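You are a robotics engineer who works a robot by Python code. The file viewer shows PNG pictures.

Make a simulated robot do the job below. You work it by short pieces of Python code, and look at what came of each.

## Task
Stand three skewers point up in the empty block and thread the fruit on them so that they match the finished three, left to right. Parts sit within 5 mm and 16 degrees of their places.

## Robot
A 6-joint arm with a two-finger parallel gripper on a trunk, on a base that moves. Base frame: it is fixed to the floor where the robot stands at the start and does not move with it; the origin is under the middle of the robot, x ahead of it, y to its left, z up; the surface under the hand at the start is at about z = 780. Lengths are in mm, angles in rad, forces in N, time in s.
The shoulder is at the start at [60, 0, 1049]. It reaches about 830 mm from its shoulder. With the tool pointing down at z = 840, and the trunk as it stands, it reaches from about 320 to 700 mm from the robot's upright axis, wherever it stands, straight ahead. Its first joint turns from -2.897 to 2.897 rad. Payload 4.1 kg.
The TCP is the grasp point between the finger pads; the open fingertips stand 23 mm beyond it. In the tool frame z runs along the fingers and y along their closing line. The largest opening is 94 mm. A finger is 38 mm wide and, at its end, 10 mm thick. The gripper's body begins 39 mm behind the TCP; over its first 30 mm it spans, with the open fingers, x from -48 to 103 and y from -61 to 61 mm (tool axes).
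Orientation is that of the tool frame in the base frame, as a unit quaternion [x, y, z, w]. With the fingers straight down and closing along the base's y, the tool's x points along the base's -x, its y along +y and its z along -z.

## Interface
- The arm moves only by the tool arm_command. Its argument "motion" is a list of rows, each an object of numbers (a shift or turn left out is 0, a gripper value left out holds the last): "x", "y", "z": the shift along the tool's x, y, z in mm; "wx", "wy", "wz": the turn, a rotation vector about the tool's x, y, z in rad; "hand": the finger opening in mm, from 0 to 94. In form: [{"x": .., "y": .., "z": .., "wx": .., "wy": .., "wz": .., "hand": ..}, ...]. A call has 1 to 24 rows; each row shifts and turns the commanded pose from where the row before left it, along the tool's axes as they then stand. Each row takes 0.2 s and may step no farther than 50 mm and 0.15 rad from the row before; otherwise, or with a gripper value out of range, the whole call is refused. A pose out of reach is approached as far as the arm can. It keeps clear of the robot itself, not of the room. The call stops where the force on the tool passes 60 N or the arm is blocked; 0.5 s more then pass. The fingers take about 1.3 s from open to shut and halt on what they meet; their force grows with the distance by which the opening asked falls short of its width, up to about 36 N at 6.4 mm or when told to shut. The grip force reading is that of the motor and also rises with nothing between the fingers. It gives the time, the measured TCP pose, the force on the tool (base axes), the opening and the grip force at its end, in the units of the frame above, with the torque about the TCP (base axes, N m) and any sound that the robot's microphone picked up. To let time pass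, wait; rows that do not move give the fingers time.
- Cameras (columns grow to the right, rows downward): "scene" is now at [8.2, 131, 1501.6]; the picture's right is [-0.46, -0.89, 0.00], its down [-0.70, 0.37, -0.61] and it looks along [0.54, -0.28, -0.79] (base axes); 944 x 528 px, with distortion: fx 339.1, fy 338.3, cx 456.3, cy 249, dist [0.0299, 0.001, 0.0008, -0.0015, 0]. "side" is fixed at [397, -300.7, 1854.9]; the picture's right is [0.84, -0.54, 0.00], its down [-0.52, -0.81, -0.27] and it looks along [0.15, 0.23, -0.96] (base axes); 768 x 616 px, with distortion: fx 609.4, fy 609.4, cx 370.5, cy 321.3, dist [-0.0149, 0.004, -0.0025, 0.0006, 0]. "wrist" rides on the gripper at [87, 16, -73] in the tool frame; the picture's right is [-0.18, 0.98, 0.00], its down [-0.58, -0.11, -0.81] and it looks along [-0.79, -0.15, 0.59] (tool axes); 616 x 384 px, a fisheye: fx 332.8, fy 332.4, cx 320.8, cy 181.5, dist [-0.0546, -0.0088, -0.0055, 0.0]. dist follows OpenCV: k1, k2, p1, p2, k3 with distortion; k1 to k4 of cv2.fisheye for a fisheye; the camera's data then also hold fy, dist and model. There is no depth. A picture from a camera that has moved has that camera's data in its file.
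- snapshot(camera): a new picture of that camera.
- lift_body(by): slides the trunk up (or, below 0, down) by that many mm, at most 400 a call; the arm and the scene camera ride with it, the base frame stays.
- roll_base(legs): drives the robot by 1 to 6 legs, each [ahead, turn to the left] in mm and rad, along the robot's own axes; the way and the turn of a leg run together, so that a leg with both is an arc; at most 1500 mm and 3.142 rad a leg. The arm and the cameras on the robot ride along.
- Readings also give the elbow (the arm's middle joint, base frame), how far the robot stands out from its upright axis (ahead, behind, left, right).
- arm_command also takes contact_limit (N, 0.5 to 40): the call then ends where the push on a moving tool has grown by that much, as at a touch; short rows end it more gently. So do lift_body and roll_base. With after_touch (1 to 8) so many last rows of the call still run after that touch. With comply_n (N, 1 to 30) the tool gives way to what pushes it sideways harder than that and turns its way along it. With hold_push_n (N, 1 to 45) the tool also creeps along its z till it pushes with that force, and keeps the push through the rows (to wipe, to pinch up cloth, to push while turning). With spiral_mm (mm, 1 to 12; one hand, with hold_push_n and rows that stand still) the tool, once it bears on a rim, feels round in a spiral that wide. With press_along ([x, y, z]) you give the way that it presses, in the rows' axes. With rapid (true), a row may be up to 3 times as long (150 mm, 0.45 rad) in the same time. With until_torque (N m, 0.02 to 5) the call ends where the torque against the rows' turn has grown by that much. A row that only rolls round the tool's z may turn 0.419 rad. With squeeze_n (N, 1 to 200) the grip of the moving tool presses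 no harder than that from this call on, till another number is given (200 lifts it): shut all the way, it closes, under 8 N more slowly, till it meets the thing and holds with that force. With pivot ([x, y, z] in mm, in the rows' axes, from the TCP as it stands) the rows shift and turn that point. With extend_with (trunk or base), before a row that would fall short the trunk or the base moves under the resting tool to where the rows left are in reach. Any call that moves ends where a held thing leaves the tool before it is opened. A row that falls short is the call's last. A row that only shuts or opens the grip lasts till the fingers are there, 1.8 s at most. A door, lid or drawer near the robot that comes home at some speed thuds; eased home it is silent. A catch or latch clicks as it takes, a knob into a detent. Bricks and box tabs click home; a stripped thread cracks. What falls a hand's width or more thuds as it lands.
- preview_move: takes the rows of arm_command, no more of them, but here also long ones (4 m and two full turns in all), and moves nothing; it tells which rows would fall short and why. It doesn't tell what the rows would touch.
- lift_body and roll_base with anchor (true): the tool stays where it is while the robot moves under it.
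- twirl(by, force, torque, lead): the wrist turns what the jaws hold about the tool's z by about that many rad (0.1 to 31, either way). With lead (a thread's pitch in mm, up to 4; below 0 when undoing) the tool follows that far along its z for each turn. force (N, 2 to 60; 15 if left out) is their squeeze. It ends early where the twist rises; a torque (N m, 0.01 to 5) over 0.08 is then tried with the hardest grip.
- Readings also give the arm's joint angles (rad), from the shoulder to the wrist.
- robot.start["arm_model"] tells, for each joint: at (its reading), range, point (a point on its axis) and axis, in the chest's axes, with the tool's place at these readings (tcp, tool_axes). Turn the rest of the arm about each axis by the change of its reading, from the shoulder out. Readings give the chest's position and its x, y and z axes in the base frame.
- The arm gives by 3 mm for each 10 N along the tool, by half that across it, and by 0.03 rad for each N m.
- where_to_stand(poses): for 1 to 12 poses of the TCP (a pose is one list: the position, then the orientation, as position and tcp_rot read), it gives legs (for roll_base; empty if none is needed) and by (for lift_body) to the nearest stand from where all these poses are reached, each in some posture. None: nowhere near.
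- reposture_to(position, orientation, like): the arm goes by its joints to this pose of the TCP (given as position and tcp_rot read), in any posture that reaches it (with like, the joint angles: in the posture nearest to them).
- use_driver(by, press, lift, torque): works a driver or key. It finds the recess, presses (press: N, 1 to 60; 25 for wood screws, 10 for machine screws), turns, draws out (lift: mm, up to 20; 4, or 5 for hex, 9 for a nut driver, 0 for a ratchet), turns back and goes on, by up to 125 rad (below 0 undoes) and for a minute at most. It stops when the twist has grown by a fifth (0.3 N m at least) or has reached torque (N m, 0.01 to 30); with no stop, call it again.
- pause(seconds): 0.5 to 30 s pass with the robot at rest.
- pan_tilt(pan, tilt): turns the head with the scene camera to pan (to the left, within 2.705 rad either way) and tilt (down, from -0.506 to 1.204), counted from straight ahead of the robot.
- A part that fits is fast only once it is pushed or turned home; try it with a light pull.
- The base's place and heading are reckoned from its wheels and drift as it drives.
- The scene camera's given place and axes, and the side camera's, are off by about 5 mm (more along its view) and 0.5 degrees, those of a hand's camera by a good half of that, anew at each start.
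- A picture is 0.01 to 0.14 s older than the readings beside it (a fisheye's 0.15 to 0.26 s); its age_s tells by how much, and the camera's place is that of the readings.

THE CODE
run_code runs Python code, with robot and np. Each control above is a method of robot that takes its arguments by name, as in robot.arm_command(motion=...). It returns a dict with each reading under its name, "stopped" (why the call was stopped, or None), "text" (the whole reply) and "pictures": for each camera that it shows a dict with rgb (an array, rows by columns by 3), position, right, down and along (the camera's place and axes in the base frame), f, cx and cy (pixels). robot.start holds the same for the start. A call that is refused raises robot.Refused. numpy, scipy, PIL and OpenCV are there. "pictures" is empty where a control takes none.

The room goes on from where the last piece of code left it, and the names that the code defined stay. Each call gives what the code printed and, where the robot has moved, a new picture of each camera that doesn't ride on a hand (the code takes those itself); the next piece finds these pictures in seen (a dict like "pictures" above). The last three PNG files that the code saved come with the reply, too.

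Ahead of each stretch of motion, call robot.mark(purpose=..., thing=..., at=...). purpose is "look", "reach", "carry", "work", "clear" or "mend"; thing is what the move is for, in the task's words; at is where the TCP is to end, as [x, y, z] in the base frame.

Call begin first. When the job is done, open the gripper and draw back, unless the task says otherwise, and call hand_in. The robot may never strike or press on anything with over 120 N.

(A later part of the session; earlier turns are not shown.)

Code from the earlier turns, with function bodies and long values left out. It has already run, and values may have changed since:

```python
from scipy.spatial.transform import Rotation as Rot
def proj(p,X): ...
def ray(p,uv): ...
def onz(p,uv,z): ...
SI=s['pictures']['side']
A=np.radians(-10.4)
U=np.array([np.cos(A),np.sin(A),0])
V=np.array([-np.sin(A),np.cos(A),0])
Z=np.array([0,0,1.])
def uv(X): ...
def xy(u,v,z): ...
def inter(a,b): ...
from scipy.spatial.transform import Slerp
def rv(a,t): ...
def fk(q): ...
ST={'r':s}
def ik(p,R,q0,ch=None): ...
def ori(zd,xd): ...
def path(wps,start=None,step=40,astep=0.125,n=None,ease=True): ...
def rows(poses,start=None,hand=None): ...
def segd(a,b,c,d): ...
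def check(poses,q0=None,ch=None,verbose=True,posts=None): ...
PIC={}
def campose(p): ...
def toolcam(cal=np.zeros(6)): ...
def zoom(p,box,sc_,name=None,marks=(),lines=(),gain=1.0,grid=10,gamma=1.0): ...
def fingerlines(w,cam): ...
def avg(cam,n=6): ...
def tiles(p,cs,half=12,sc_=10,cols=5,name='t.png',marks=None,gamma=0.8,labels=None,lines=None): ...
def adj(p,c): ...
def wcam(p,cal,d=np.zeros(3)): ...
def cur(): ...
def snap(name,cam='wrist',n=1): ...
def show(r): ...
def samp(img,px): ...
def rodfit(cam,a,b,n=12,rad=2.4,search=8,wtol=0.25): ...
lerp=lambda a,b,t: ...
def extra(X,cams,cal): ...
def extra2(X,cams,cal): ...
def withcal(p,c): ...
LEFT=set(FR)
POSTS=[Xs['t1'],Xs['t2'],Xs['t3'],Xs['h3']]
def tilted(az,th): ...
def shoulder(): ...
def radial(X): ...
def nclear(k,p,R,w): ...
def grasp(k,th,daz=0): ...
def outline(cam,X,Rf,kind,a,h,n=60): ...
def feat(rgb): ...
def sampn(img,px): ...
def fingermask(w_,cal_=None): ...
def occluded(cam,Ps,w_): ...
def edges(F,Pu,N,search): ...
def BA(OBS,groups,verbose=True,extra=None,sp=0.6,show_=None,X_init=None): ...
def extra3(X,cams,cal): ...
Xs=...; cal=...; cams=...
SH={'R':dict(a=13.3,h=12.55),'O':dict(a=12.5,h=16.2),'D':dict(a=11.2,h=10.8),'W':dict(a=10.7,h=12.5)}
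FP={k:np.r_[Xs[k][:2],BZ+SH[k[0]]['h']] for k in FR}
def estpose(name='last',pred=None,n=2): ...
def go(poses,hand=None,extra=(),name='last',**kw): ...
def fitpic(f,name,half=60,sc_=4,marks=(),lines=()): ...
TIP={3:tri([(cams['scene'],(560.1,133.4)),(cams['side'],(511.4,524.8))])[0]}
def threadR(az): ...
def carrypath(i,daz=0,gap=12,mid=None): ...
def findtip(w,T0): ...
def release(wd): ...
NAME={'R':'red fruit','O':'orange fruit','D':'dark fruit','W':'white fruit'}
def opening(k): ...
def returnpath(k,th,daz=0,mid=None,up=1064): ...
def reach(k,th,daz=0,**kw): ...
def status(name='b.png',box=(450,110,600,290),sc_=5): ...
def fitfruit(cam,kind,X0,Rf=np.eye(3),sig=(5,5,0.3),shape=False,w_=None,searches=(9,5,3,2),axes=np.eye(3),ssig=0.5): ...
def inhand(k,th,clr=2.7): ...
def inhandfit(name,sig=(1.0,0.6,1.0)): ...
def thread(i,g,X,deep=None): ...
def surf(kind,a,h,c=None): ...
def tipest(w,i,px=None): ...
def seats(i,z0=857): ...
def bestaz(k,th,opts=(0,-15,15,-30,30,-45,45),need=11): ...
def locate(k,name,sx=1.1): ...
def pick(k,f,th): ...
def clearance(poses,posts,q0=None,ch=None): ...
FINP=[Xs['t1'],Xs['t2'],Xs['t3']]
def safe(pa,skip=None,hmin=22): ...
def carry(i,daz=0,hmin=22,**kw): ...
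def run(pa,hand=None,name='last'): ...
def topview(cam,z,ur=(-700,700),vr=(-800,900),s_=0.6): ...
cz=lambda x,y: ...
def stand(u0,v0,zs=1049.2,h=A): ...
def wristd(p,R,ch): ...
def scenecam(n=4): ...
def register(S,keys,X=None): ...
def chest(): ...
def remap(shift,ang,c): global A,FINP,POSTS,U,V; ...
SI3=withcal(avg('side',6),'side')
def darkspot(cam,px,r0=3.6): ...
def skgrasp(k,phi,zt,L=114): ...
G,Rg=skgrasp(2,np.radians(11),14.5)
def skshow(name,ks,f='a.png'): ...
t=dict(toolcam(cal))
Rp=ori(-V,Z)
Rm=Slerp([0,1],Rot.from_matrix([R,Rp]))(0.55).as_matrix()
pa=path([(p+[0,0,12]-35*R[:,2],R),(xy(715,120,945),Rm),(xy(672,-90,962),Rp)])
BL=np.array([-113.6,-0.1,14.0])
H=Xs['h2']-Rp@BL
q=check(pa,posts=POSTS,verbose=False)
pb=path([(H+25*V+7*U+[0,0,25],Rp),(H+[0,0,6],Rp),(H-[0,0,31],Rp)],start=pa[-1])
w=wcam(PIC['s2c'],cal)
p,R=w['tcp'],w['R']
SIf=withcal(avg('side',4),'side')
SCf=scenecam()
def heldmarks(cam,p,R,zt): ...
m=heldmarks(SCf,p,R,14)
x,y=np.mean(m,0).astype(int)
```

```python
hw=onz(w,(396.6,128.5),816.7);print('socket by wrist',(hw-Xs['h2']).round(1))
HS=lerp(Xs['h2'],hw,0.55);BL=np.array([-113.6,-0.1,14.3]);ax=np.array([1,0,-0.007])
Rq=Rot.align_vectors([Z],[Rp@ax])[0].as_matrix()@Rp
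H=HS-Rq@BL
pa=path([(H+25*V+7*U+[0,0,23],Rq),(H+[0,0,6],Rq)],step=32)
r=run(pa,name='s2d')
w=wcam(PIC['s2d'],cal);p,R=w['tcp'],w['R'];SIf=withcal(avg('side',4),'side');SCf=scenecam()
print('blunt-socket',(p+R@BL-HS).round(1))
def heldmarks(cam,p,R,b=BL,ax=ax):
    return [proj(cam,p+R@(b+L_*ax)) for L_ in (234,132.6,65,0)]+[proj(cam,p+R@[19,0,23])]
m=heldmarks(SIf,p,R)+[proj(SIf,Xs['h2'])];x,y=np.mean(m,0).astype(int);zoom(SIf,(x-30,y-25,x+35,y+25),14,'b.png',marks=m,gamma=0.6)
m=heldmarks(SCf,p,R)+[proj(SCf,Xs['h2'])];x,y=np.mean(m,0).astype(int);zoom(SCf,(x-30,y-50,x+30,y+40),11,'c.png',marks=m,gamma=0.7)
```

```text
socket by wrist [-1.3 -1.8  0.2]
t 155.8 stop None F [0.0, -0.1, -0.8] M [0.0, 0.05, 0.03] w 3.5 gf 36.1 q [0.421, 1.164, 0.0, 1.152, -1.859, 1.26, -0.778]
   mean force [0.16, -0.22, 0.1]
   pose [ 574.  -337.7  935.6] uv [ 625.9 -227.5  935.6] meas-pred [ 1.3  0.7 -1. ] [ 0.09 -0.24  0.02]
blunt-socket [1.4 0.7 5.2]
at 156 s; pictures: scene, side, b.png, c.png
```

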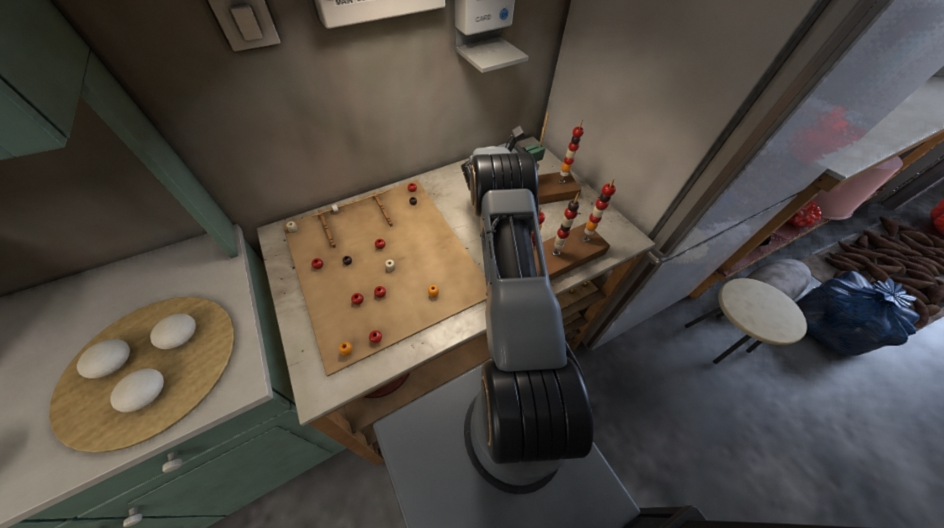

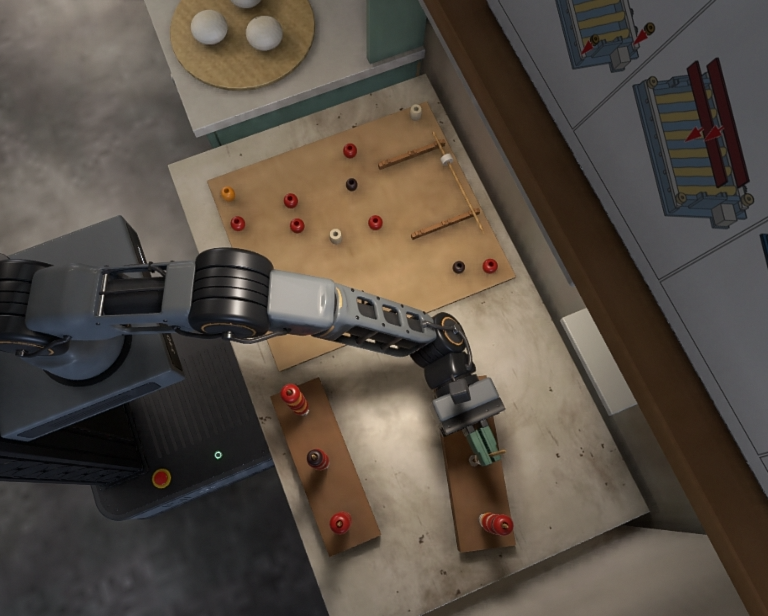

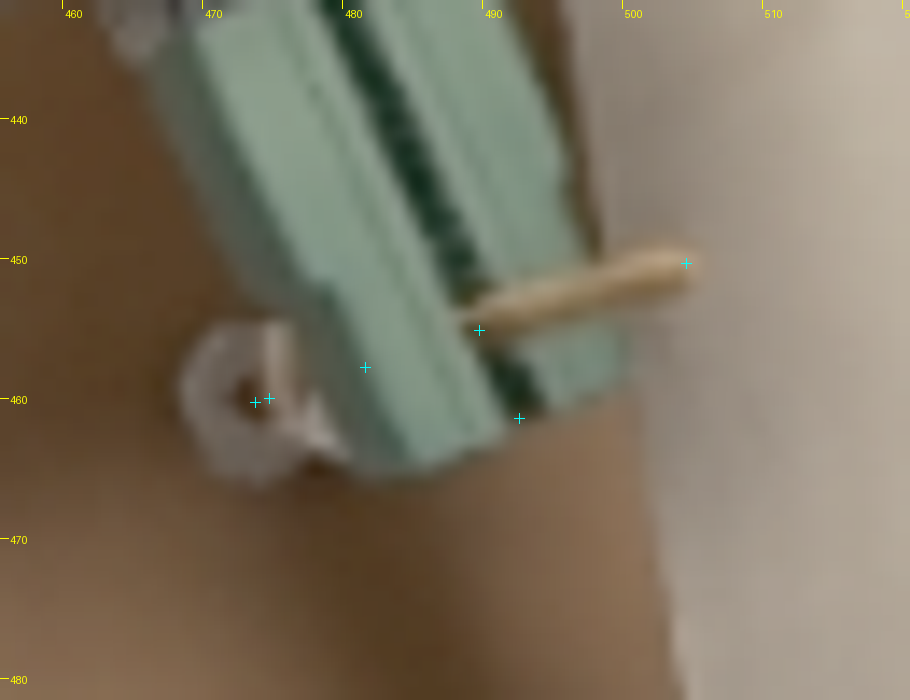

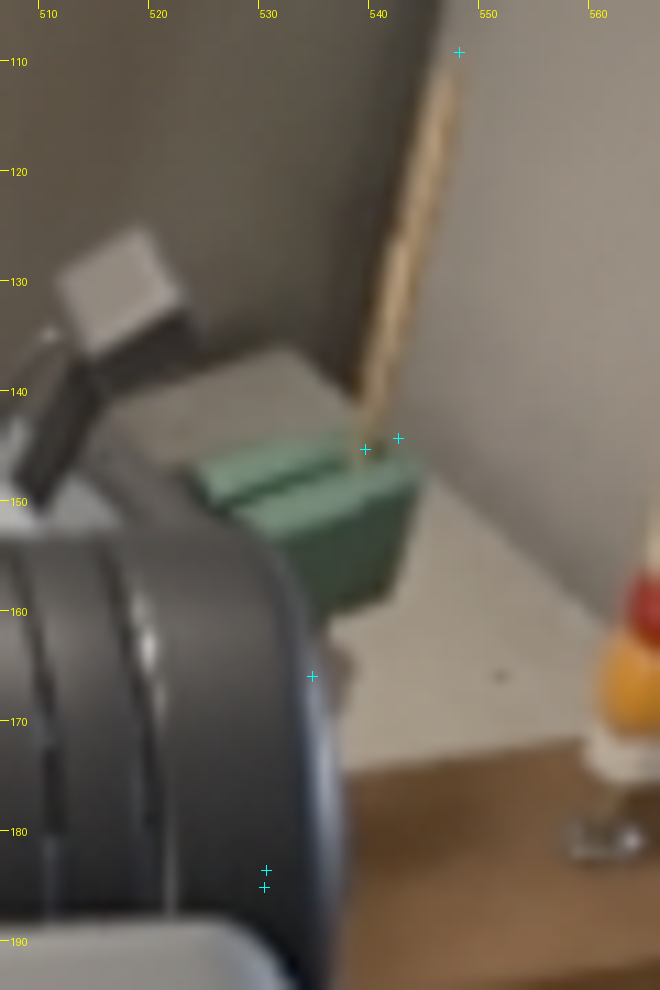

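```python
p,R=cur()
robot.mark(purpose='work',thing='press the second skewer into the middle socket',at=[float(a) for a in p+[0,0,-36]])
dl=R.T@np.array([0,0,-1.])
r=go([(p+[-1.1,-0.6,0],R)],extra=[{}]*14,hold_push_n=8,press_along=[float(a) for a in dl],name='s2e')
w=wcam(PIC['s2e'],cal);p,R=w['tcp'],w['R'];print('blunt-socket',(p+R@BL-HS).round(1))
t['rgb']=w['rgb'];print([(a[0].round(1).tolist()) for a in rodfit(t,(24,0,16),(52,0,16),n=8,search=5)])
```

```text
t 159.0 stop None F [-0.2, 0.5, 3.4] M [-0.01, 0.16, -0.04] w 3.5 gf 35.7 q [0.422, 1.248, 0.0, 1.1, -1.869, 1.271, -0.754]
   mean force [-1.8, 0.26, 0.97]
   pose [ 573.3 -337.9  901.2] uv [ 625.2 -227.8  901.2] meas-pred [ -999.6  -999.6 -1034.4] [-0.02  0.28  0.03]
blunt-socket [ -0.2   0.3 -29.1]
[[308.1, 78.0], [305.3, 68.2], [302.5, 58.0], [299.7, 47.4], [296.7, 36.5], [293.6, 25.2], [290.3, 13.7]]
at 159 s; pictures: scene, side
```

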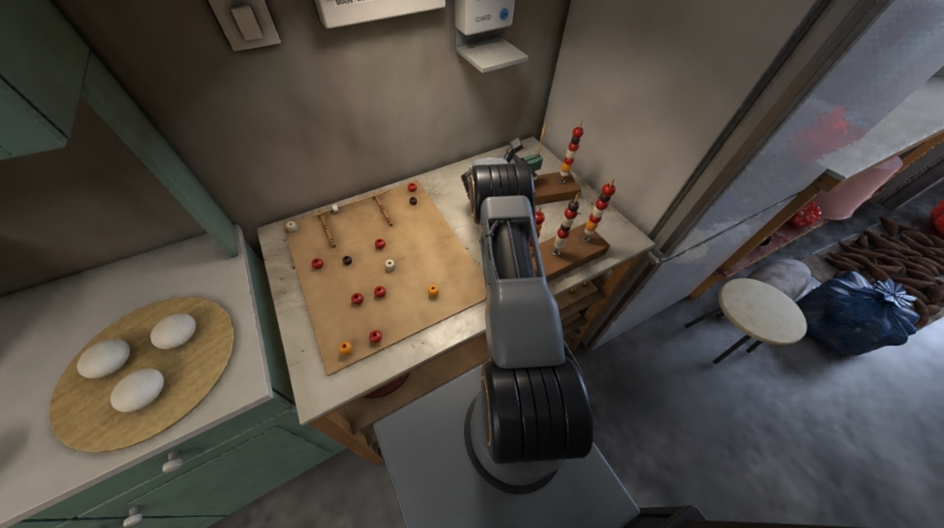

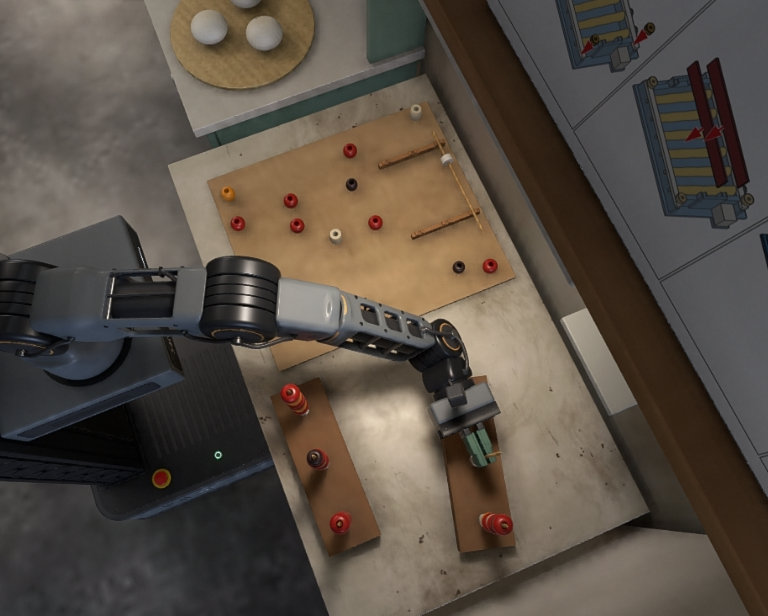

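```python
r=go([],extra=[{}]*4,hold_push_n=8,press_along=[float(a) for a in dl],name='s2f')
w=wcam(PIC['s2f'],cal);p,R=w['tcp'],w['R'];print('blunt-socket',(p+R@BL-HS).round(1),'tip',p+R@(BL+234*ax))
# tilt needed at the middle skewer from this stand
TIP[2]=np.r_[HS[:2],1020.4]
ch=chest()
for t_ in (17,19,21,23):
    Rr=tilted(radial(TIP[2]),np.radians(t_));G_=TIP[2]+[0,0,33]-Rr@inhand('R',np.radians(t_));print(t_,round(wristd(G_,Rr,ch),1),end='; ')
for k in LEFT:
    print(k,uv(FP[k]).round(),round(np.linalg.norm((FP[k]-shoulder())[:2])),end=' | ')
    for t_ in (11,21,26,37):
        G_,Rr=grasp(k,np.radians(t_));q_,e,_=ik(G_,Rr,[0,0.8,0,1.5,0,0.5,0]);print(t_,'d%.0f j6 %.2f nb %.0f'%(wristd(G_,Rr,ch),q_[5],nclear(k,G_,Rr,opening(k))),end=' | ')
    print()
```

```text
t 160.0 stop None F [-2.1, 2.0, 10.2] M [0.02, 0.24, -0.05] w 3.5 gf 36.2 q [0.422, 1.253, 0.0, 1.093, -1.869, 1.272, -0.756]
   mean force [-2.02, 1.26, 7.27]
   pose [ 573.1 -337.7  901.4] uv [ 625.  -227.6  901.4] meas-pred [-1000.2  -999.8  -999.8] [-0.04  0.3  -0.12]
blunt-socket [ -0.6   0.5 -28.9] tip [ 571.36  -350.988 1021.753]
17 652.6; 19 646.4; 21 640.2; 23 634.0; R8 [656. 389. 797.] 591 | 11 d563 j6 0.65 nb 25 | 21 d534 j6 0.38 nb 26 | 26 d520 j6 0.25 nb 26 | 37 d491 j6 -0.05 nb 17 | 
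R7 [643. 229. 797.] 543 | 11 d515 j6 0.52 nb 44 | 21 d486 j6 0.26 nb 36 | 26 d473 j6 0.13 nb 28 | 37 d444 j6 -0.17 nb 17 | 
R2 [512. 333. 797.] 436 | 11 d409 j6 0.27 nb 1 | 21 d380 j6 0.02 nb 3 | 26 d367 j6 -0.11 nb 3 | 37 d340 j6 -0.41 nb 0 | 
R1 [403. 326. 797.] 333 | 11 d307 j6 0.06 nb 7 | 21 d279 j6 -0.20 nb 7 | 26 d267 j6 -0.34 nb 7 | 37 d242 j6 -0.66 nb 9 | 
D2 [632. 321. 796.] 547 | 11 d519 j6 0.53 nb 16 | 21 d490 j6 0.27 nb 15 | 26 d476 j6 0.13 nb 15 | 37 d447 j6 -0.16 nb -2 | 
R9 [806.  67. 797.] 713 | 11 d684 j6 1.28 nb 30 | 21 d655 j6 0.91 nb 31 | 26 d641 j6 0.71 nb 30 | 37 d611 j6 0.32 nb 20 | 
O1 [406. 390. 801.] 367 | 11 d342 j6 0.13 nb 15 | 21 d314 j6 -0.12 nb 16 | 26 d302 j6 -0.26 nb 16 | 37 d277 j6 -0.57 nb 15 | 
W1 [564. 231. 797.] 464 | 11 d437 j6 0.33 nb 29 | 21 d408 j6 0.08 nb 29 | 26 d395 j6 -0.05 nb 26 | 37 d367 j6 -0.35 nb 16 | 
W2 [810. 419. 797.] 746 | 11 d717 j6 1.99 nb 57 | 21 d688 j6 1.32 nb 39 | 26 d674 j6 1.08 nb 32 | 37 d644 j6 0.52 nb 16 | 
R3 [505. 279. 797.] 414 | 11 d387 j6 0.23 nb -0 | 21 d358 j6 -0.03 nb -0 | 26 d345 j6 -0.16 nb -0 | 37 d319 j6 -0.47 nb 1 | 
O2 [445. 168. 801.] 344 | 11 d319 j6 0.08 nb 70 | 21 d291 j6 -0.17 nb 69 | 26 d279 j6 -0.31 nb 69 | 37 d254 j6 -0.63 nb 70 | 
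D3 [752.  87. 796.] 657 | 11 d628 j6 0.90 nb 18 | 21 d598 j6 0.59 nb 16 | 26 d584 j6 0.44 nb 16 | 37 d554 j6 0.12 nb 20 |
at 160 s; pictures: scene, side
```

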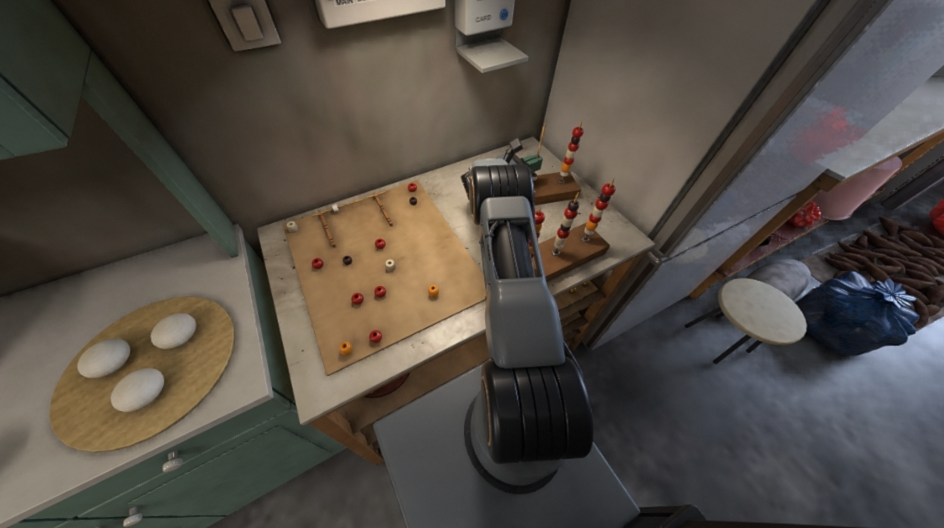

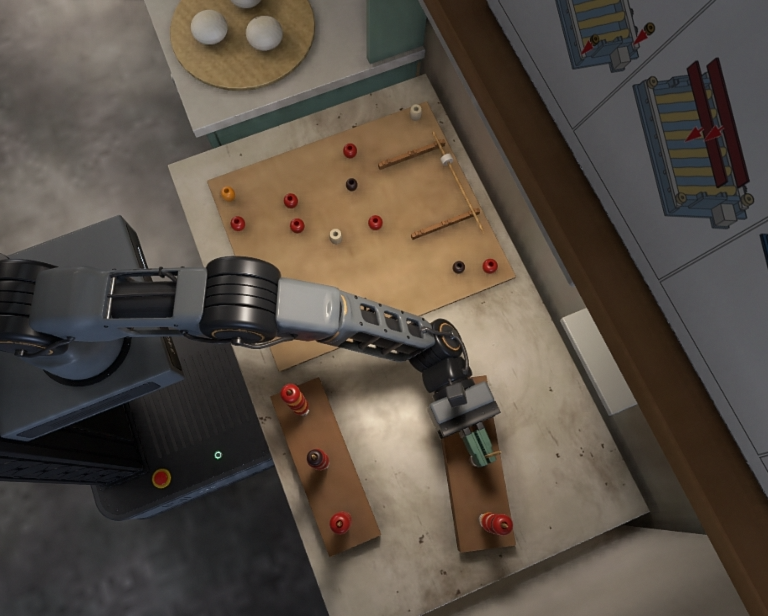

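```python
TH=np.radians(21.5)
def fromskewer(k,th,daz=0,m=None):
    p,R=cur();G,Rg=grasp(k,th,daz);Rm=Slerp([0,1],Rot.from_matrix([R,Rg]))(0.5).as_matrix();hv=2*SH[k[0]]['h']+3
    mid=m if m is not None else lerp(p,G,0.55)*[1,1,0]+[0,0,940]
    return path([(p+50*V+[0,0,8],R),(mid,Rm),(G+[0,0,hv+62]+0.05*(mid-G),Rg),(G+[0,0,hv],Rg)]),G
pa,G=fromskewer('W1',TH)
q=check(pa+[(G,pa[-1][1])],posts=FINP+[TIP[3]])
print(robot.preview_move(motion=rows(pa))['text'])
```

```text
[ 625. -214.  904.] [ 0.4   1.23  0.    1.13 -1.86  1.29 -0.74] e0.0 lim0.72 dq0.04 link123 hand93
[ 626. -186.  908.] [ 0.35  1.19  0.    1.21 -1.83  1.33 -0.72] e0.0 lim0.68 dq0.07 link142 hand121
[ 622. -156.  913.] [ 0.3   1.13  0.    1.27 -1.72  1.34 -0.68] e0.0 lim0.66 dq0.11 link164 hand151
[ 618. -131.  918.] [ 0.26  1.08  0.    1.32 -1.59  1.34 -0.64] e0.0 lim0.67 dq0.13 link184 hand157
[ 614. -108.  922.] [ 0.22  1.02  0.    1.35 -1.48  1.32 -0.61] e0.0 lim0.68 dq0.12 link201 hand147
[611. -87. 926.] [ 0.2   0.98  0.    1.38 -1.36  1.31 -0.57] e0.0 lim0.70 dq0.11 link215 hand136
[607. -67. 930.] [ 0.17  0.93  0.    1.4  -1.25  1.29 -0.54] e0.0 lim0.72 dq0.11 link228 hand127
[604. -48. 934.] [ 0.15  0.88  0.    1.42 -1.15  1.27 -0.51] e0.0 lim0.74 dq0.10 link233 hand120
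[601. -29. 936.] [ 0.13  0.84  0.    1.45 -1.05  1.24 -0.48] e0.0 lim0.77 dq0.10 link234 hand117
[598. -10. 938.] [ 0.12  0.79  0.    1.48 -0.95  1.2  -0.44] e0.0 lim0.80 dq0.10 link237 hand117
[595.   9. 940.] [ 0.1   0.75  0.    1.51 -0.86  1.17 -0.4 ] e0.0 lim0.84 dq0.09 link240 hand122
[591.  30. 940.] [ 0.09  0.71  0.    1.55 -0.77  1.12 -0.35] e0.0 lim0.89 dq0.09 link243 hand131
[588.  52. 940.] [ 0.07  0.67  0.    1.59 -0.68  1.07 -0.31] e0.0 lim0.94 dq0.09 link248 hand141
[585.  76. 939.] [ 0.05  0.63  0.    1.64 -0.59  1.01 -0.26] e0.0 lim0.93 dq0.08 link255 hand147
[582. 101. 937.] [ 0.03  0.59  0.    1.69 -0.51  0.94 -0.2 ] e0.0 lim0.88 dq0.08 link264 hand149
[578. 125. 935.] [ 0.    0.55  0.    1.74 -0.44  0.87 -0.15] e0.0 lim0.82 dq0.08 link273 hand152
[575. 149. 933.] [-0.02  0.52  0.    1.8  -0.36  0.78 -0.1 ] e0.0 lim0.77 dq0.09 link282 hand160
[573. 171. 929.] [-0.04  0.49  0.    1.85 -0.29  0.68 -0.05] e0.0 lim0.71 dq0.10 link292 hand171
[570. 190. 925.] [-0.06  0.46  0.    1.91 -0.22  0.58 -0.01] e0.0 lim0.66 dq0.11 link299 hand185
[568. 206. 920.] [-0.07  0.44  0.    1.97 -0.14  0.46  0.  ] e0.0 lim0.60 dq0.12 link300 hand194
[567. 218. 913.] [-0.08  0.43  0.    2.02 -0.02  0.33 -0.03] e0.0 lim0.54 dq0.13 link294 hand203
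[566. 227. 885.] [-0.09  0.5   0.    2.04  0.02  0.23 -0.03] e0.0 lim0.52 dq0.11 link292 hand211
[565. 230. 857.] [-0.1   0.57  0.    2.04  0.01  0.16 -0.01] e0.0 lim0.52 dq0.07 link289 hand214
[565. 231. 843.] [-0.1   0.61  0.    2.04 -0.    0.12  0.  ] e0.0 lim0.53 dq0.04 link289 hand215
[565. 231. 817.] [-0.1   0.68  0.    2.02 -0.    0.07  0.  ] e0.0 lim0.54 dq0.07 link286 hand215
n 25 max e 0.0 min lim 0.52 max dq 0.13 link 123 hand 93 q end [-0.1   0.68  0.    2.02 -0.    0.07  0.  ]
every row is in reach
at 160 s; pictures: scene, side
```

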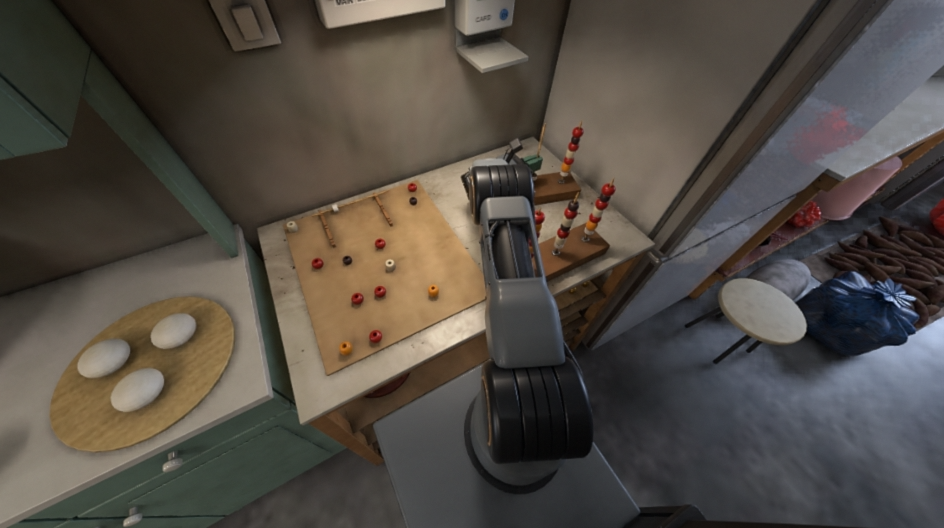

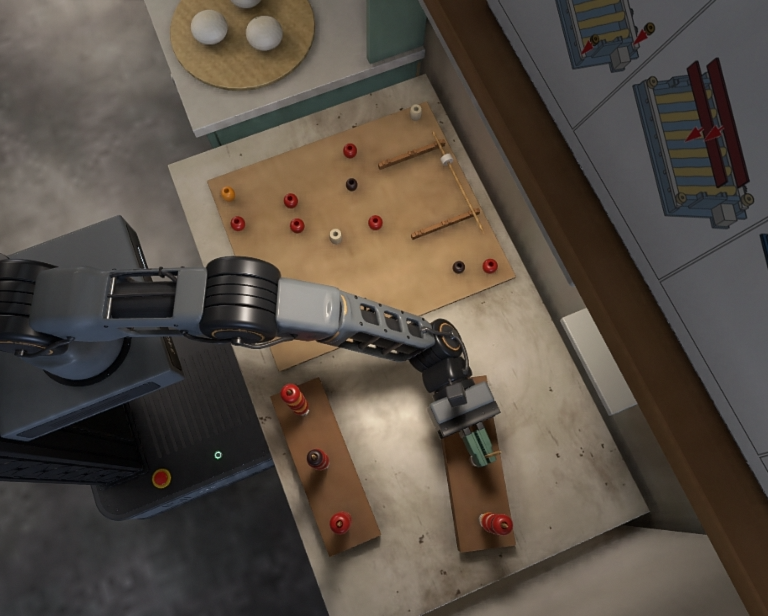

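```python
robot.mark(purpose='clear',thing='second skewer',at=[float(a) for a in cur()[0]+50*V])
r=go([],extra=[{'hand':22}])
def opening(k): return {'R':40,'O':38,'D':35,'W':36}[k[0]]
pa,G=fromskewer('W1',TH)
robot.mark(purpose='reach',thing='white fruit',at=[float(a) for a in G])
r=run(pa,hand={4:opening('W1')},name='W1a')
f=locate('W1','W1a',sx=1.4);fitpic(f,'a.png')
def status2(i):
    S=scenecam();SIx=withcal(avg('side',4),'side')
    zoom(S,(470,100,640,290),5,'b.png',marks=[proj(S,TIP[i])],gamma=0.7,grid=20)
    x,y=proj(SIx,TIP[i]).astype(int);zoom(SIx,(x-45,y-18,x+15,y+26),10,'c.png',marks=[proj(SIx,TIP[i])],gamma=0.7,grid=5);return S,SIx
S,SIx=status2(2)
```

```text
t 162.3 stop None F [-0.1, -0.1, 0.5] M [-0.04, 0.03, 0.01] w 22.2 gf 0.1 q [0.424, 1.248, 0.0, 1.098, -1.869, 1.271, -0.747]
   mean force [-0.02, 0.23, 0.23]
   pose [ 573.1 -338.5  901.7] uv [ 625.2 -228.4  901.7] meas-pred [ 0.1 -1.1  0.4] [-0.04 -0.27 -0.13]
t 167.5 stop None F [-0.3, 0.8, 0.8] M [0.0, 0.0, -0.01] w 36.6 gf 0.1 q [-0.105, 0.611, 0.0, 2.039, -0.019, 0.115, 0.021]
   pose [598.2 125.6 839. ] uv [565.3 232.5 839. ] meas-pred [ 0.4  1.6 -4.3] [-0.13 -0.08  0.09]
W1 raw vs map [ 1.1 -0.2  0. ] fused [ 0.7 -0.1  0.3] a 12.36 h 11.65 n 60 med 0.31
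at 168 s; pictures: scene, side, a.png, b.png, c.png
```

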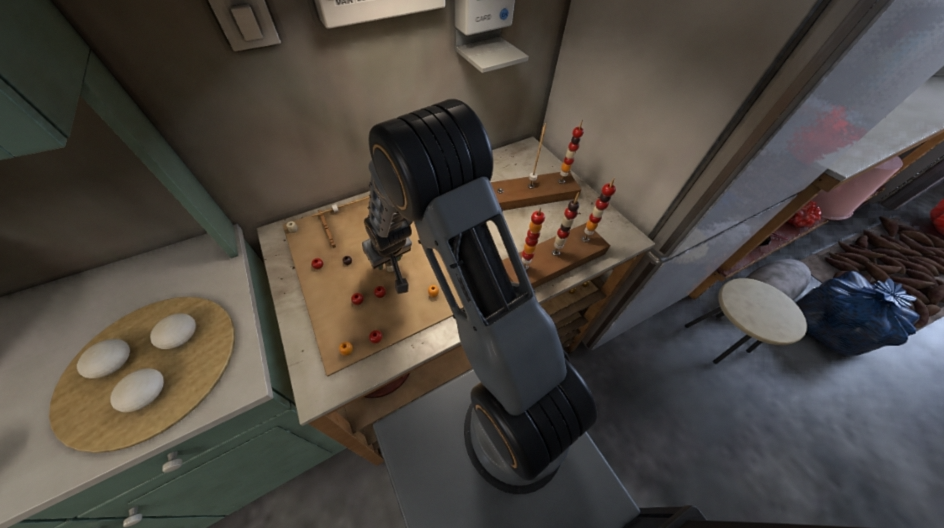

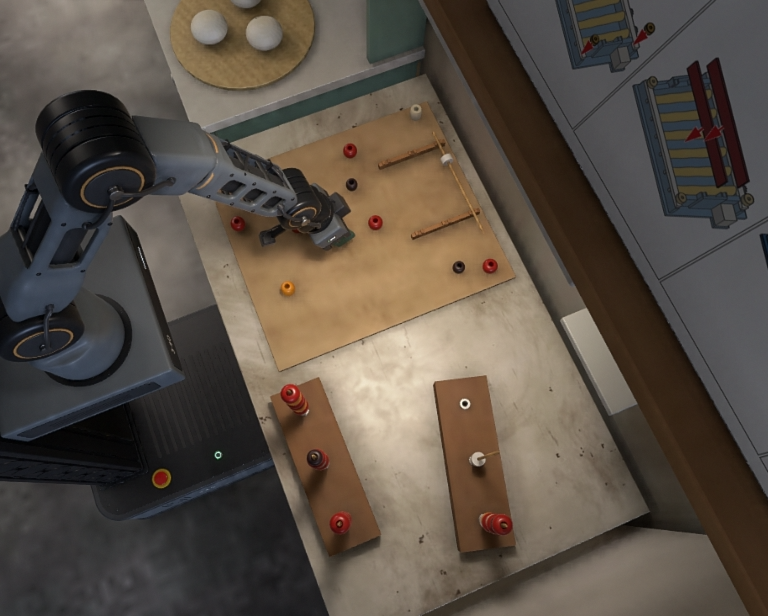

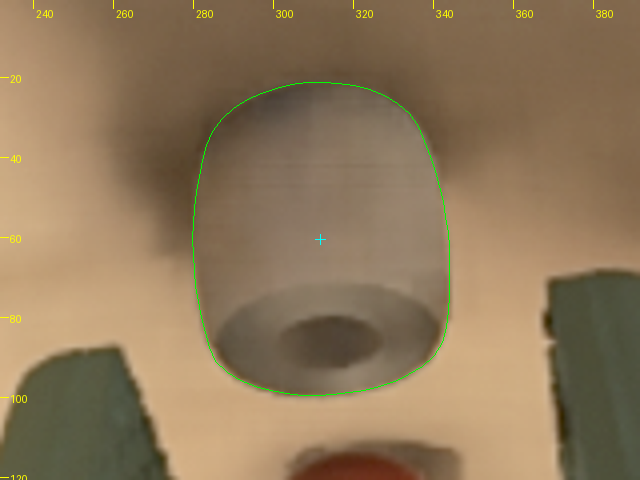

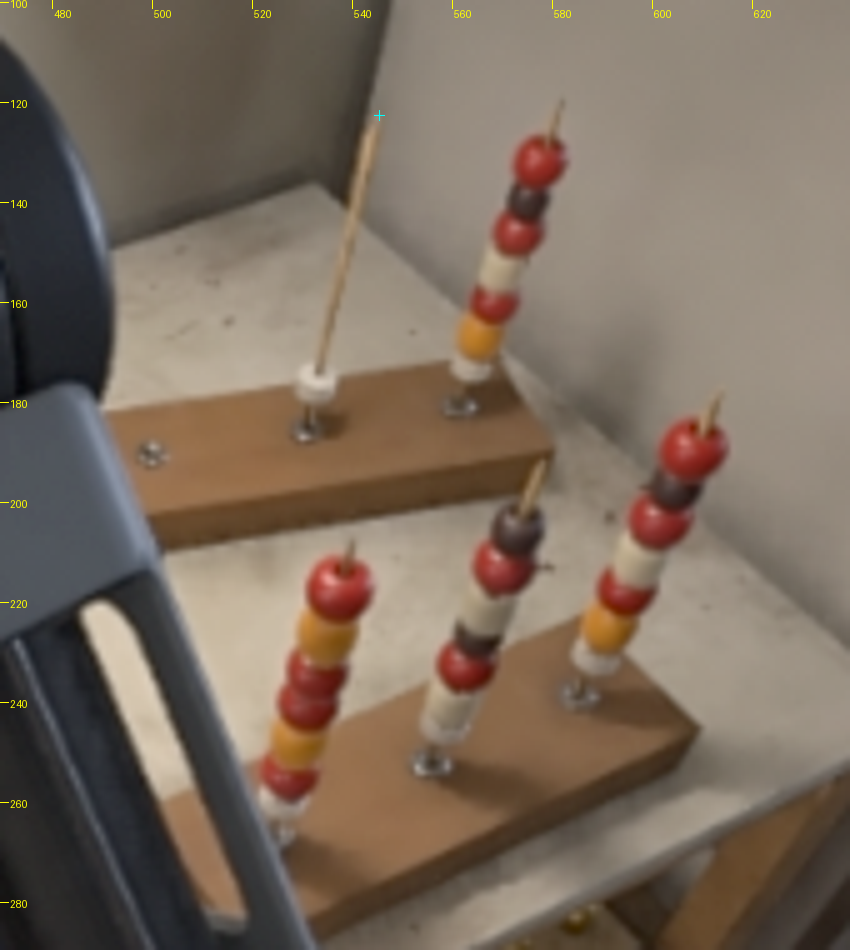

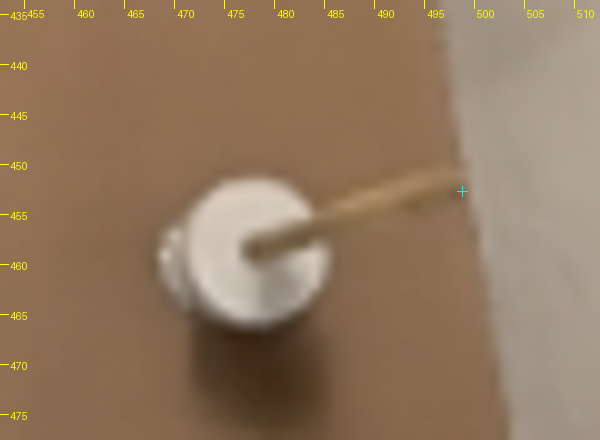

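```python
def tipest(w,i,px=None,sxy=1.6):
    if px is None: px,rad=findtip(w,TIP[i])
    d=ray(w,px);M=(np.eye(3)-np.outer(d,d))/0.15**2;Pm=np.diag([1/sxy**2,1/sxy**2,1/0.8**2])
    X=np.linalg.solve(M+Pm,M@w['position']+Pm@TIP[i]);print('tip px',np.round(px,1),'X',X.round(1),'vs map',(X-TIP[i]).round(1));return X,px
def settip(i,px,cam): 
    TIP[i]=onz(cam,px,1020.5)+[0.3,-0.2,0];print('tip',i,TIP[i].round(1))
settip(2,(498.9,451.1),SIx)
g=pick('W1',f,TH);fitpic(g,'b.png')
assert 20<ST['r']['grip_width']<26
g,X=carry(2,mid=xy(600,20,1030))
```

```text
tip 2 [ 572.2 -350.1 1020.5]
t 170.5 stop None F [-0.3, 0.8, 0.0] M [0.02, -0.02, 0.02] w 23.2 gf 9.4 q [-0.098, 0.674, 0.0, 2.025, 0.009, 0.068, -0.012]
   mean force [-0.03, 0.09, 0.2]
   pose [598.3 122.9 817. ] uv [565.9 229.9 817. ] meas-pred [-0.4 -1.6  0.2] [ 0.07 -0.13 -0.01]
in hand [ 8.  -0.2 17.1] aim [ 8.4  0.  17.5] a 12.59 h 11.82 n 54 med 0.54
n 17 max e 0.0 min lim 0.52 max dq 0.18 link 109 hand 15 q end [0.68 0.92 0.   0.7  0.   1.14 0.  ]
clear: link 167 hand 56 ik 0.0
t 174.4 stop None F [0.2, 0.6, -1.2] M [0.02, 0.0, 0.0] w 22.6 gf 10.2 q [0.681, 0.934, 0.0, 0.679, 0.0, 1.155, 0.003]
   mean force [-0.21, 0.23, -0.54]
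   pose [ 573.9 -350.9 1062.8] uv [ 628.2 -240.5 1062.8] meas-pred [ 1.2 -0.1 -0.6] [ 0.13  0.15 -0.14]
in hand now [ 8.2 -0.3 17.2] was [ 8.  -0.2 17.1] a 12.22 h 11.81 n 60 med 0.28 axis [ 0.003 -0.002  1.   ]
tip px [312.7  57.4] X [ 571.9 -349.8 1020.4] vs map [-0.4  0.3 -0.1]
offset [ -0.9   0.3 -23.4]
at 174 s; pictures: scene, side, b.png, c.png
```

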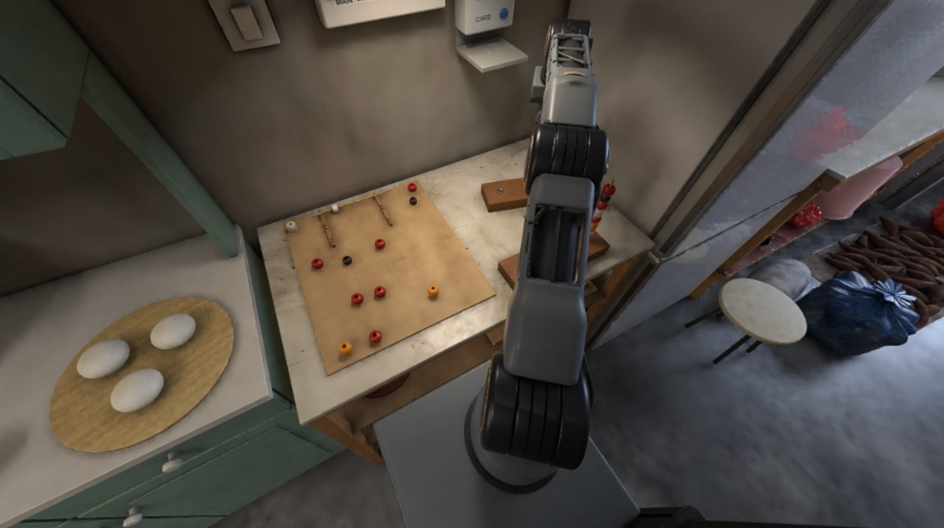

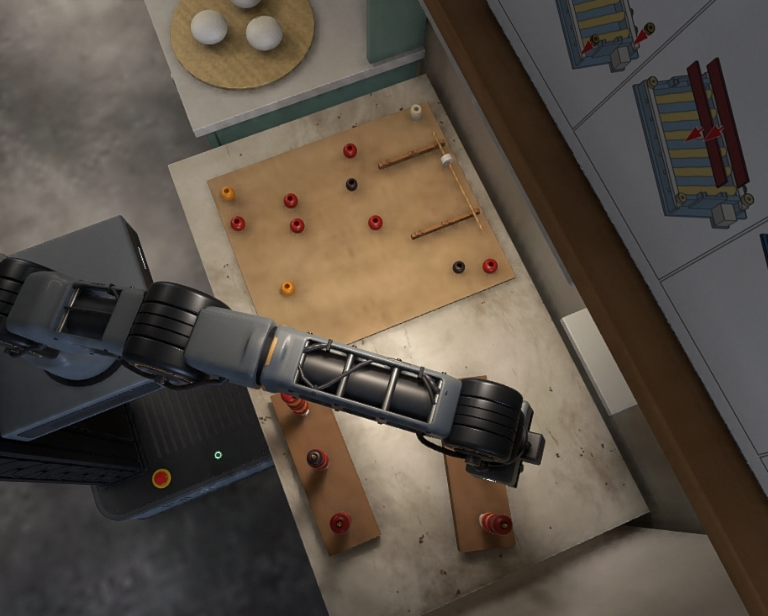

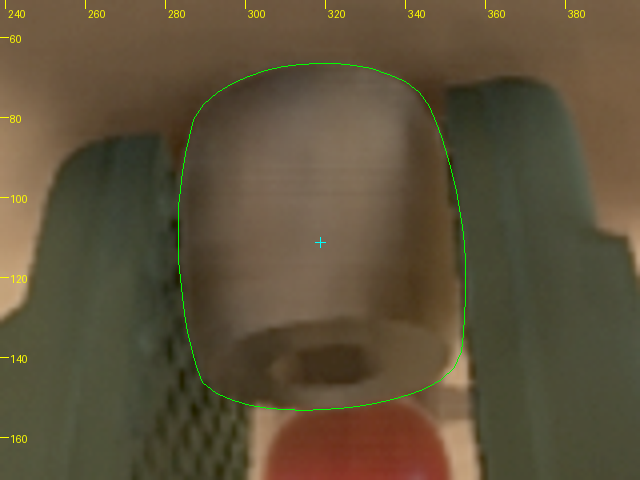

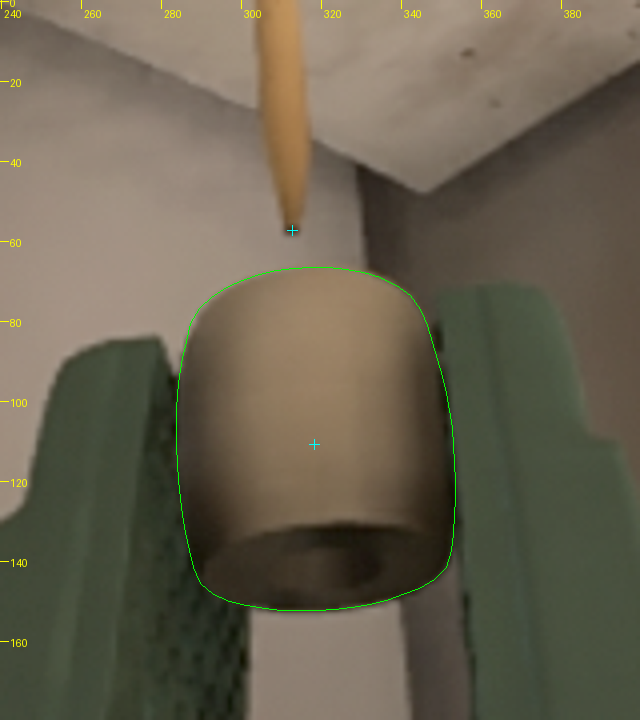

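```python
def thread(i,g,X,deep=None):
    p,R=cur();d=X-g['X'];d[2]=0;w=g['cam'];assert np.linalg.norm(d)<7
    tz=(w['R'].T@(X-w['tcp']))[2];drop=(tz+34)/(-w['R'][2,2])
    if deep is not None: drop=min(drop,g['X'][2]-deep)
    print('shift',d.round(1),'drop',round(drop,1),'fruit ends at',round(g['X'][2]-drop))
    zs=[3,8]+list(np.linspace(8,drop,int(np.ceil((drop-8)/5))+1)[1:])
    pa=[(p+d*(0.8 if j==0 else 1)-[0,0,z],R) for j,z in enumerate(zs)];safe(pa[::3]+pa[-1:],i,hmin=12)
    r=go(pa,contact_limit=3,extra=[{}],name='thr');zoom(PIC['thr'],(220,0,440,250),3,'d.png',gamma=0.7,grid=20);return r
def reach(k,th,daz=0,i=None,sx=1.3,**kw):
    pa,G=returnpath(k,th,daz,**kw);check(pa+[(G,pa[-1][1])],posts=FINP,verbose=False);safe(pa,i,hmin=12);print('neighbours',round(nclear(k,*grasp(k,th,daz),opening(k))))
    robot.mark(purpose='reach',thing=NAME[k[0]],at=[float(a) for a in G])
    r=run(pa,hand={4:opening(k)} if abs(opening(k)-ST['r']['grip_width'])>3 else None,name=k+'a');assert r['stopped'] is None
    return locate(k,k+'a',sx)
r=thread(2,g,X)
assert r['stopped'] is None
release(opening('R8'))
f=reach('R8',TH,i=2,mid=xy(635,60,1020),up=1066);fitpic(f,'a.png');S,SIx=status2(2)
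```

```text
shift [-0.9  0.3  0. ] drop 78.1 fruit ends at 966
clear: link 120 hand 33 ik 0.0
t 178.3 stop None F [0.1, -0.4, 0.6] M [0.0, 0.01, 0.03] w 22.6 gf 10.8 q [0.681, 0.946, 0.0, 0.883, 0.0, 0.937, 0.002]
   pose [ 572.8 -350.5  985.7] uv [ 627.1 -240.3  985.7] meas-pred [-0.3  0.2  1.4] [ 0.08  0.08 -0.1 ]
t 179.1 stop None F [-0.9, 0.4, 0.4] M [-0.02, 0.02, 0.02] w 40.0 gf 0.0 q [0.682, 0.948, 0.0, 0.881, 0.0, 0.937, 0.002]
   mean force [-0.17, 0.25, -0.17]
   heard thud
   pose [ 572.7 -350.7  985.8] uv [ 627.  -240.4  985.8] meas-pred [-0.2 -0.2  0.1] [ 0.06  0.06 -0.08]
n 23 max e 0.0 min lim 0.73 max dq 0.18 link 192 hand 105 q end [-0.35  0.94  0.    1.47  0.    0.37  0.  ]
clear: link 127 hand 41 ik 0.0
neighbours 26
t 184.1 stop None F [-0.3, 0.4, 0.4] M [-0.01, -0.02, 0.02] w 40.0 gf 0.0 q [-0.358, 0.862, 0.0, 1.494, -0.01, 0.405, 0.012]
   mean force [-0.03, 0.05, -0.75]
   pose [715.9 263.9 846.8] uv [655.9 389.9 846.8] meas-pred [-2.6  0.8  1. ] [-0.08 -0.26 -0.04]
R8 raw vs map [-2.2  0.1 -0. ] fused [-1.5  0.2 -0.5] a 13.34 h 12.99 n 60 med 0.17
at 184 s; pictures: scene, side, a.png, b.png, c.png
```

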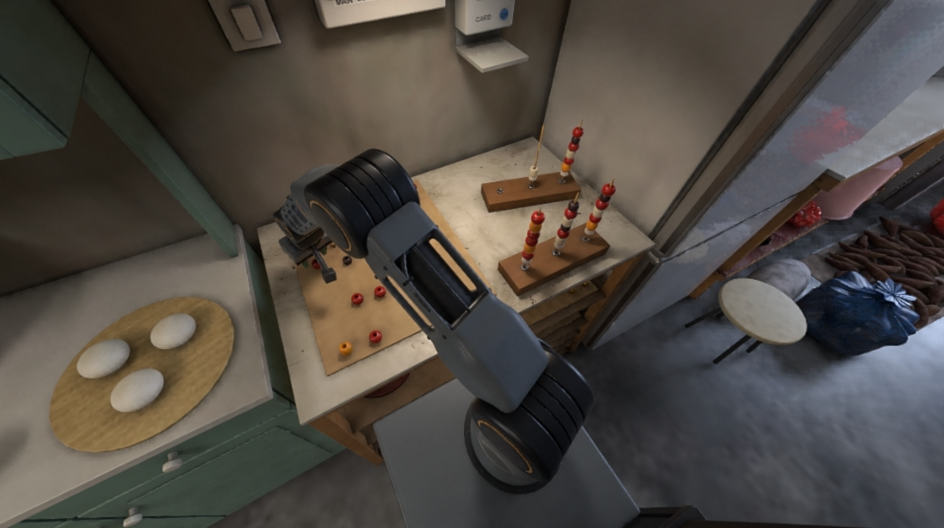

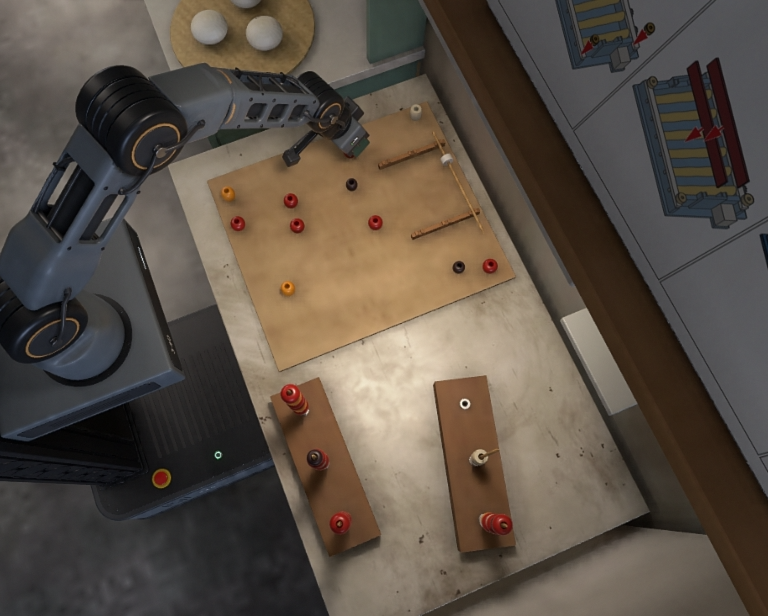

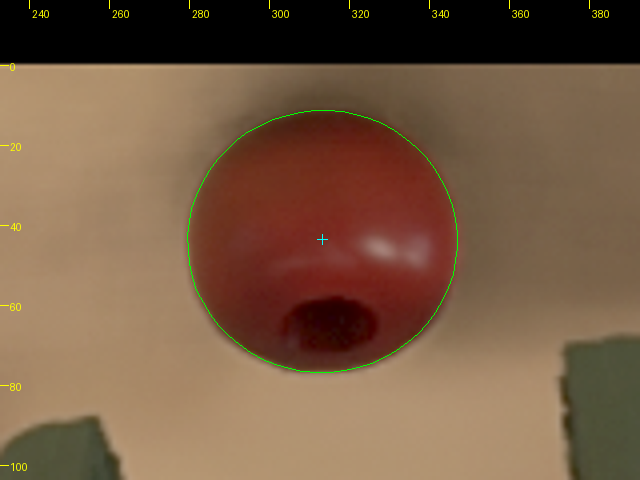

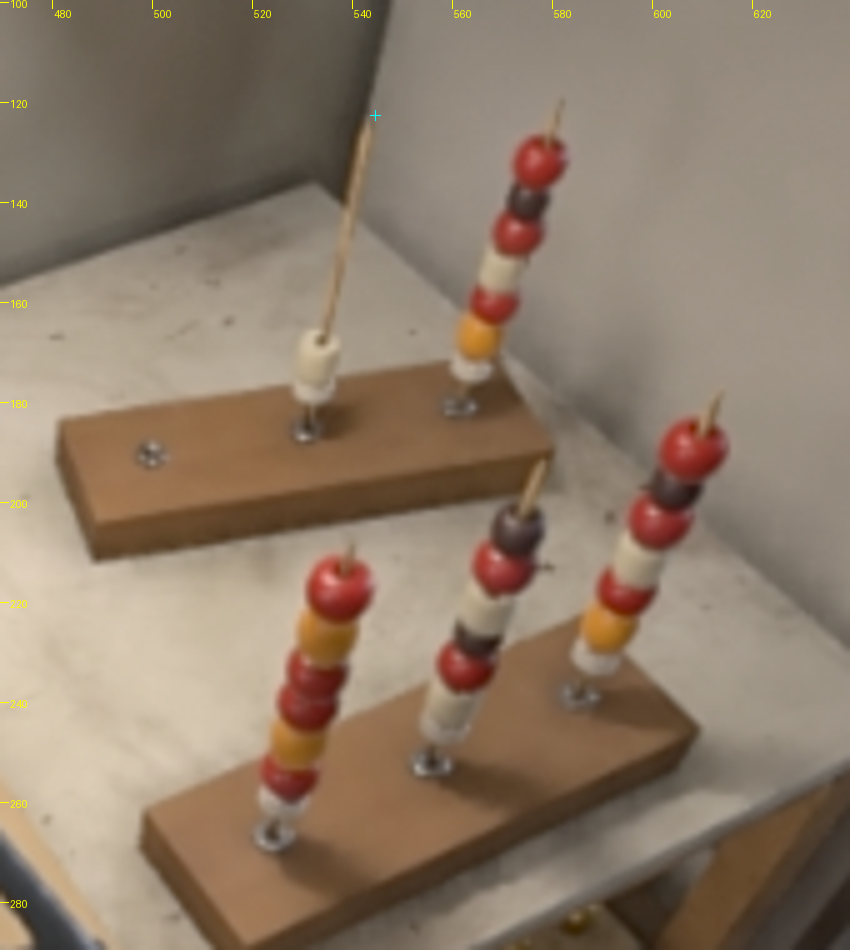

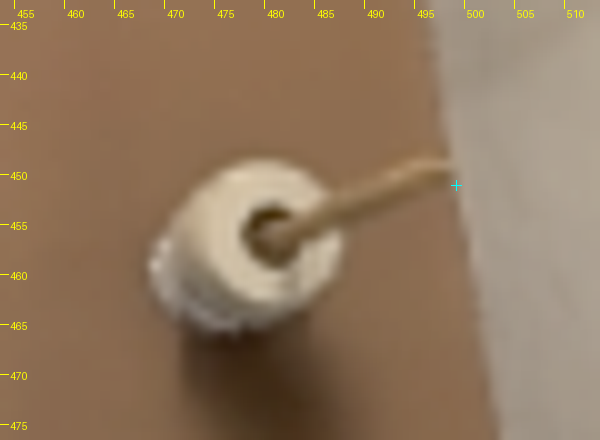

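```python
settip(2,(498.4,449.0),SIx)
g=pick('R8',f,TH);fitpic(g,'b.png')
assert 24<ST['r']['grip_width']<29
g,X=carry(2,mid=xy(635,60,1020))
```

```text
tip 2 [ 573.3 -347.5 1020.5]
t 186.7 stop None F [0.0, -0.1, 0.1] M [-0.01, 0.05, 0.01] w 26.9 gf 10.8 q [-0.354, 0.934, 0.0, 1.471, -0.01, 0.358, 0.01]
   mean force [0.12, -0.02, 0.04]
   pose [716.4 263.4 816. ] uv [656.5 389.5 816. ] meas-pred [ 0.4 -0.2 -0.3] [-0.07 -0.18 -0.03]
in hand [ 7.5 -0.1 17.1] aim [ 8.4  0.  17.5] a 13.50 h 13.18 n 60 med 0.38
n 21 max e 0.0 min lim 0.69 max dq 0.15 link 110 hand 16 q end [ 0.68  0.91  0.    0.72 -0.    1.13  0.  ]
clear: link 170 hand 59 ik 0.0
t 191.6 stop None F [0.1, 0.4, -0.2] M [0.0, -0.01, -0.03] w 26.9 gf 9.8 q [0.675, 0.92, 0.0, 0.695, -0.002, 1.147, -0.003]
   mean force [0.32, -0.39, 0.09]
   pose [ 575.4 -348.5 1065.4] uv [ 629.3 -237.8 1065.4] meas-pred [ 2.4 -0.9  1.6] [-0.08 -0.02  0.27]
in hand now [ 7.5 -0.1 17. ] was [ 7.5 -0.1 17.1] a 13.79 h 13.06 n 60 med 0.38 axis [-0.     0.001  1.   ]
tip px [310.5  48.2] X [ 571.9 -346.3 1019.9] vs map [-1.4  1.2 -0.6]
offset [ -3.    1.9 -26.9]
at 192 s; pictures: scene, side, b.png, c.png
```

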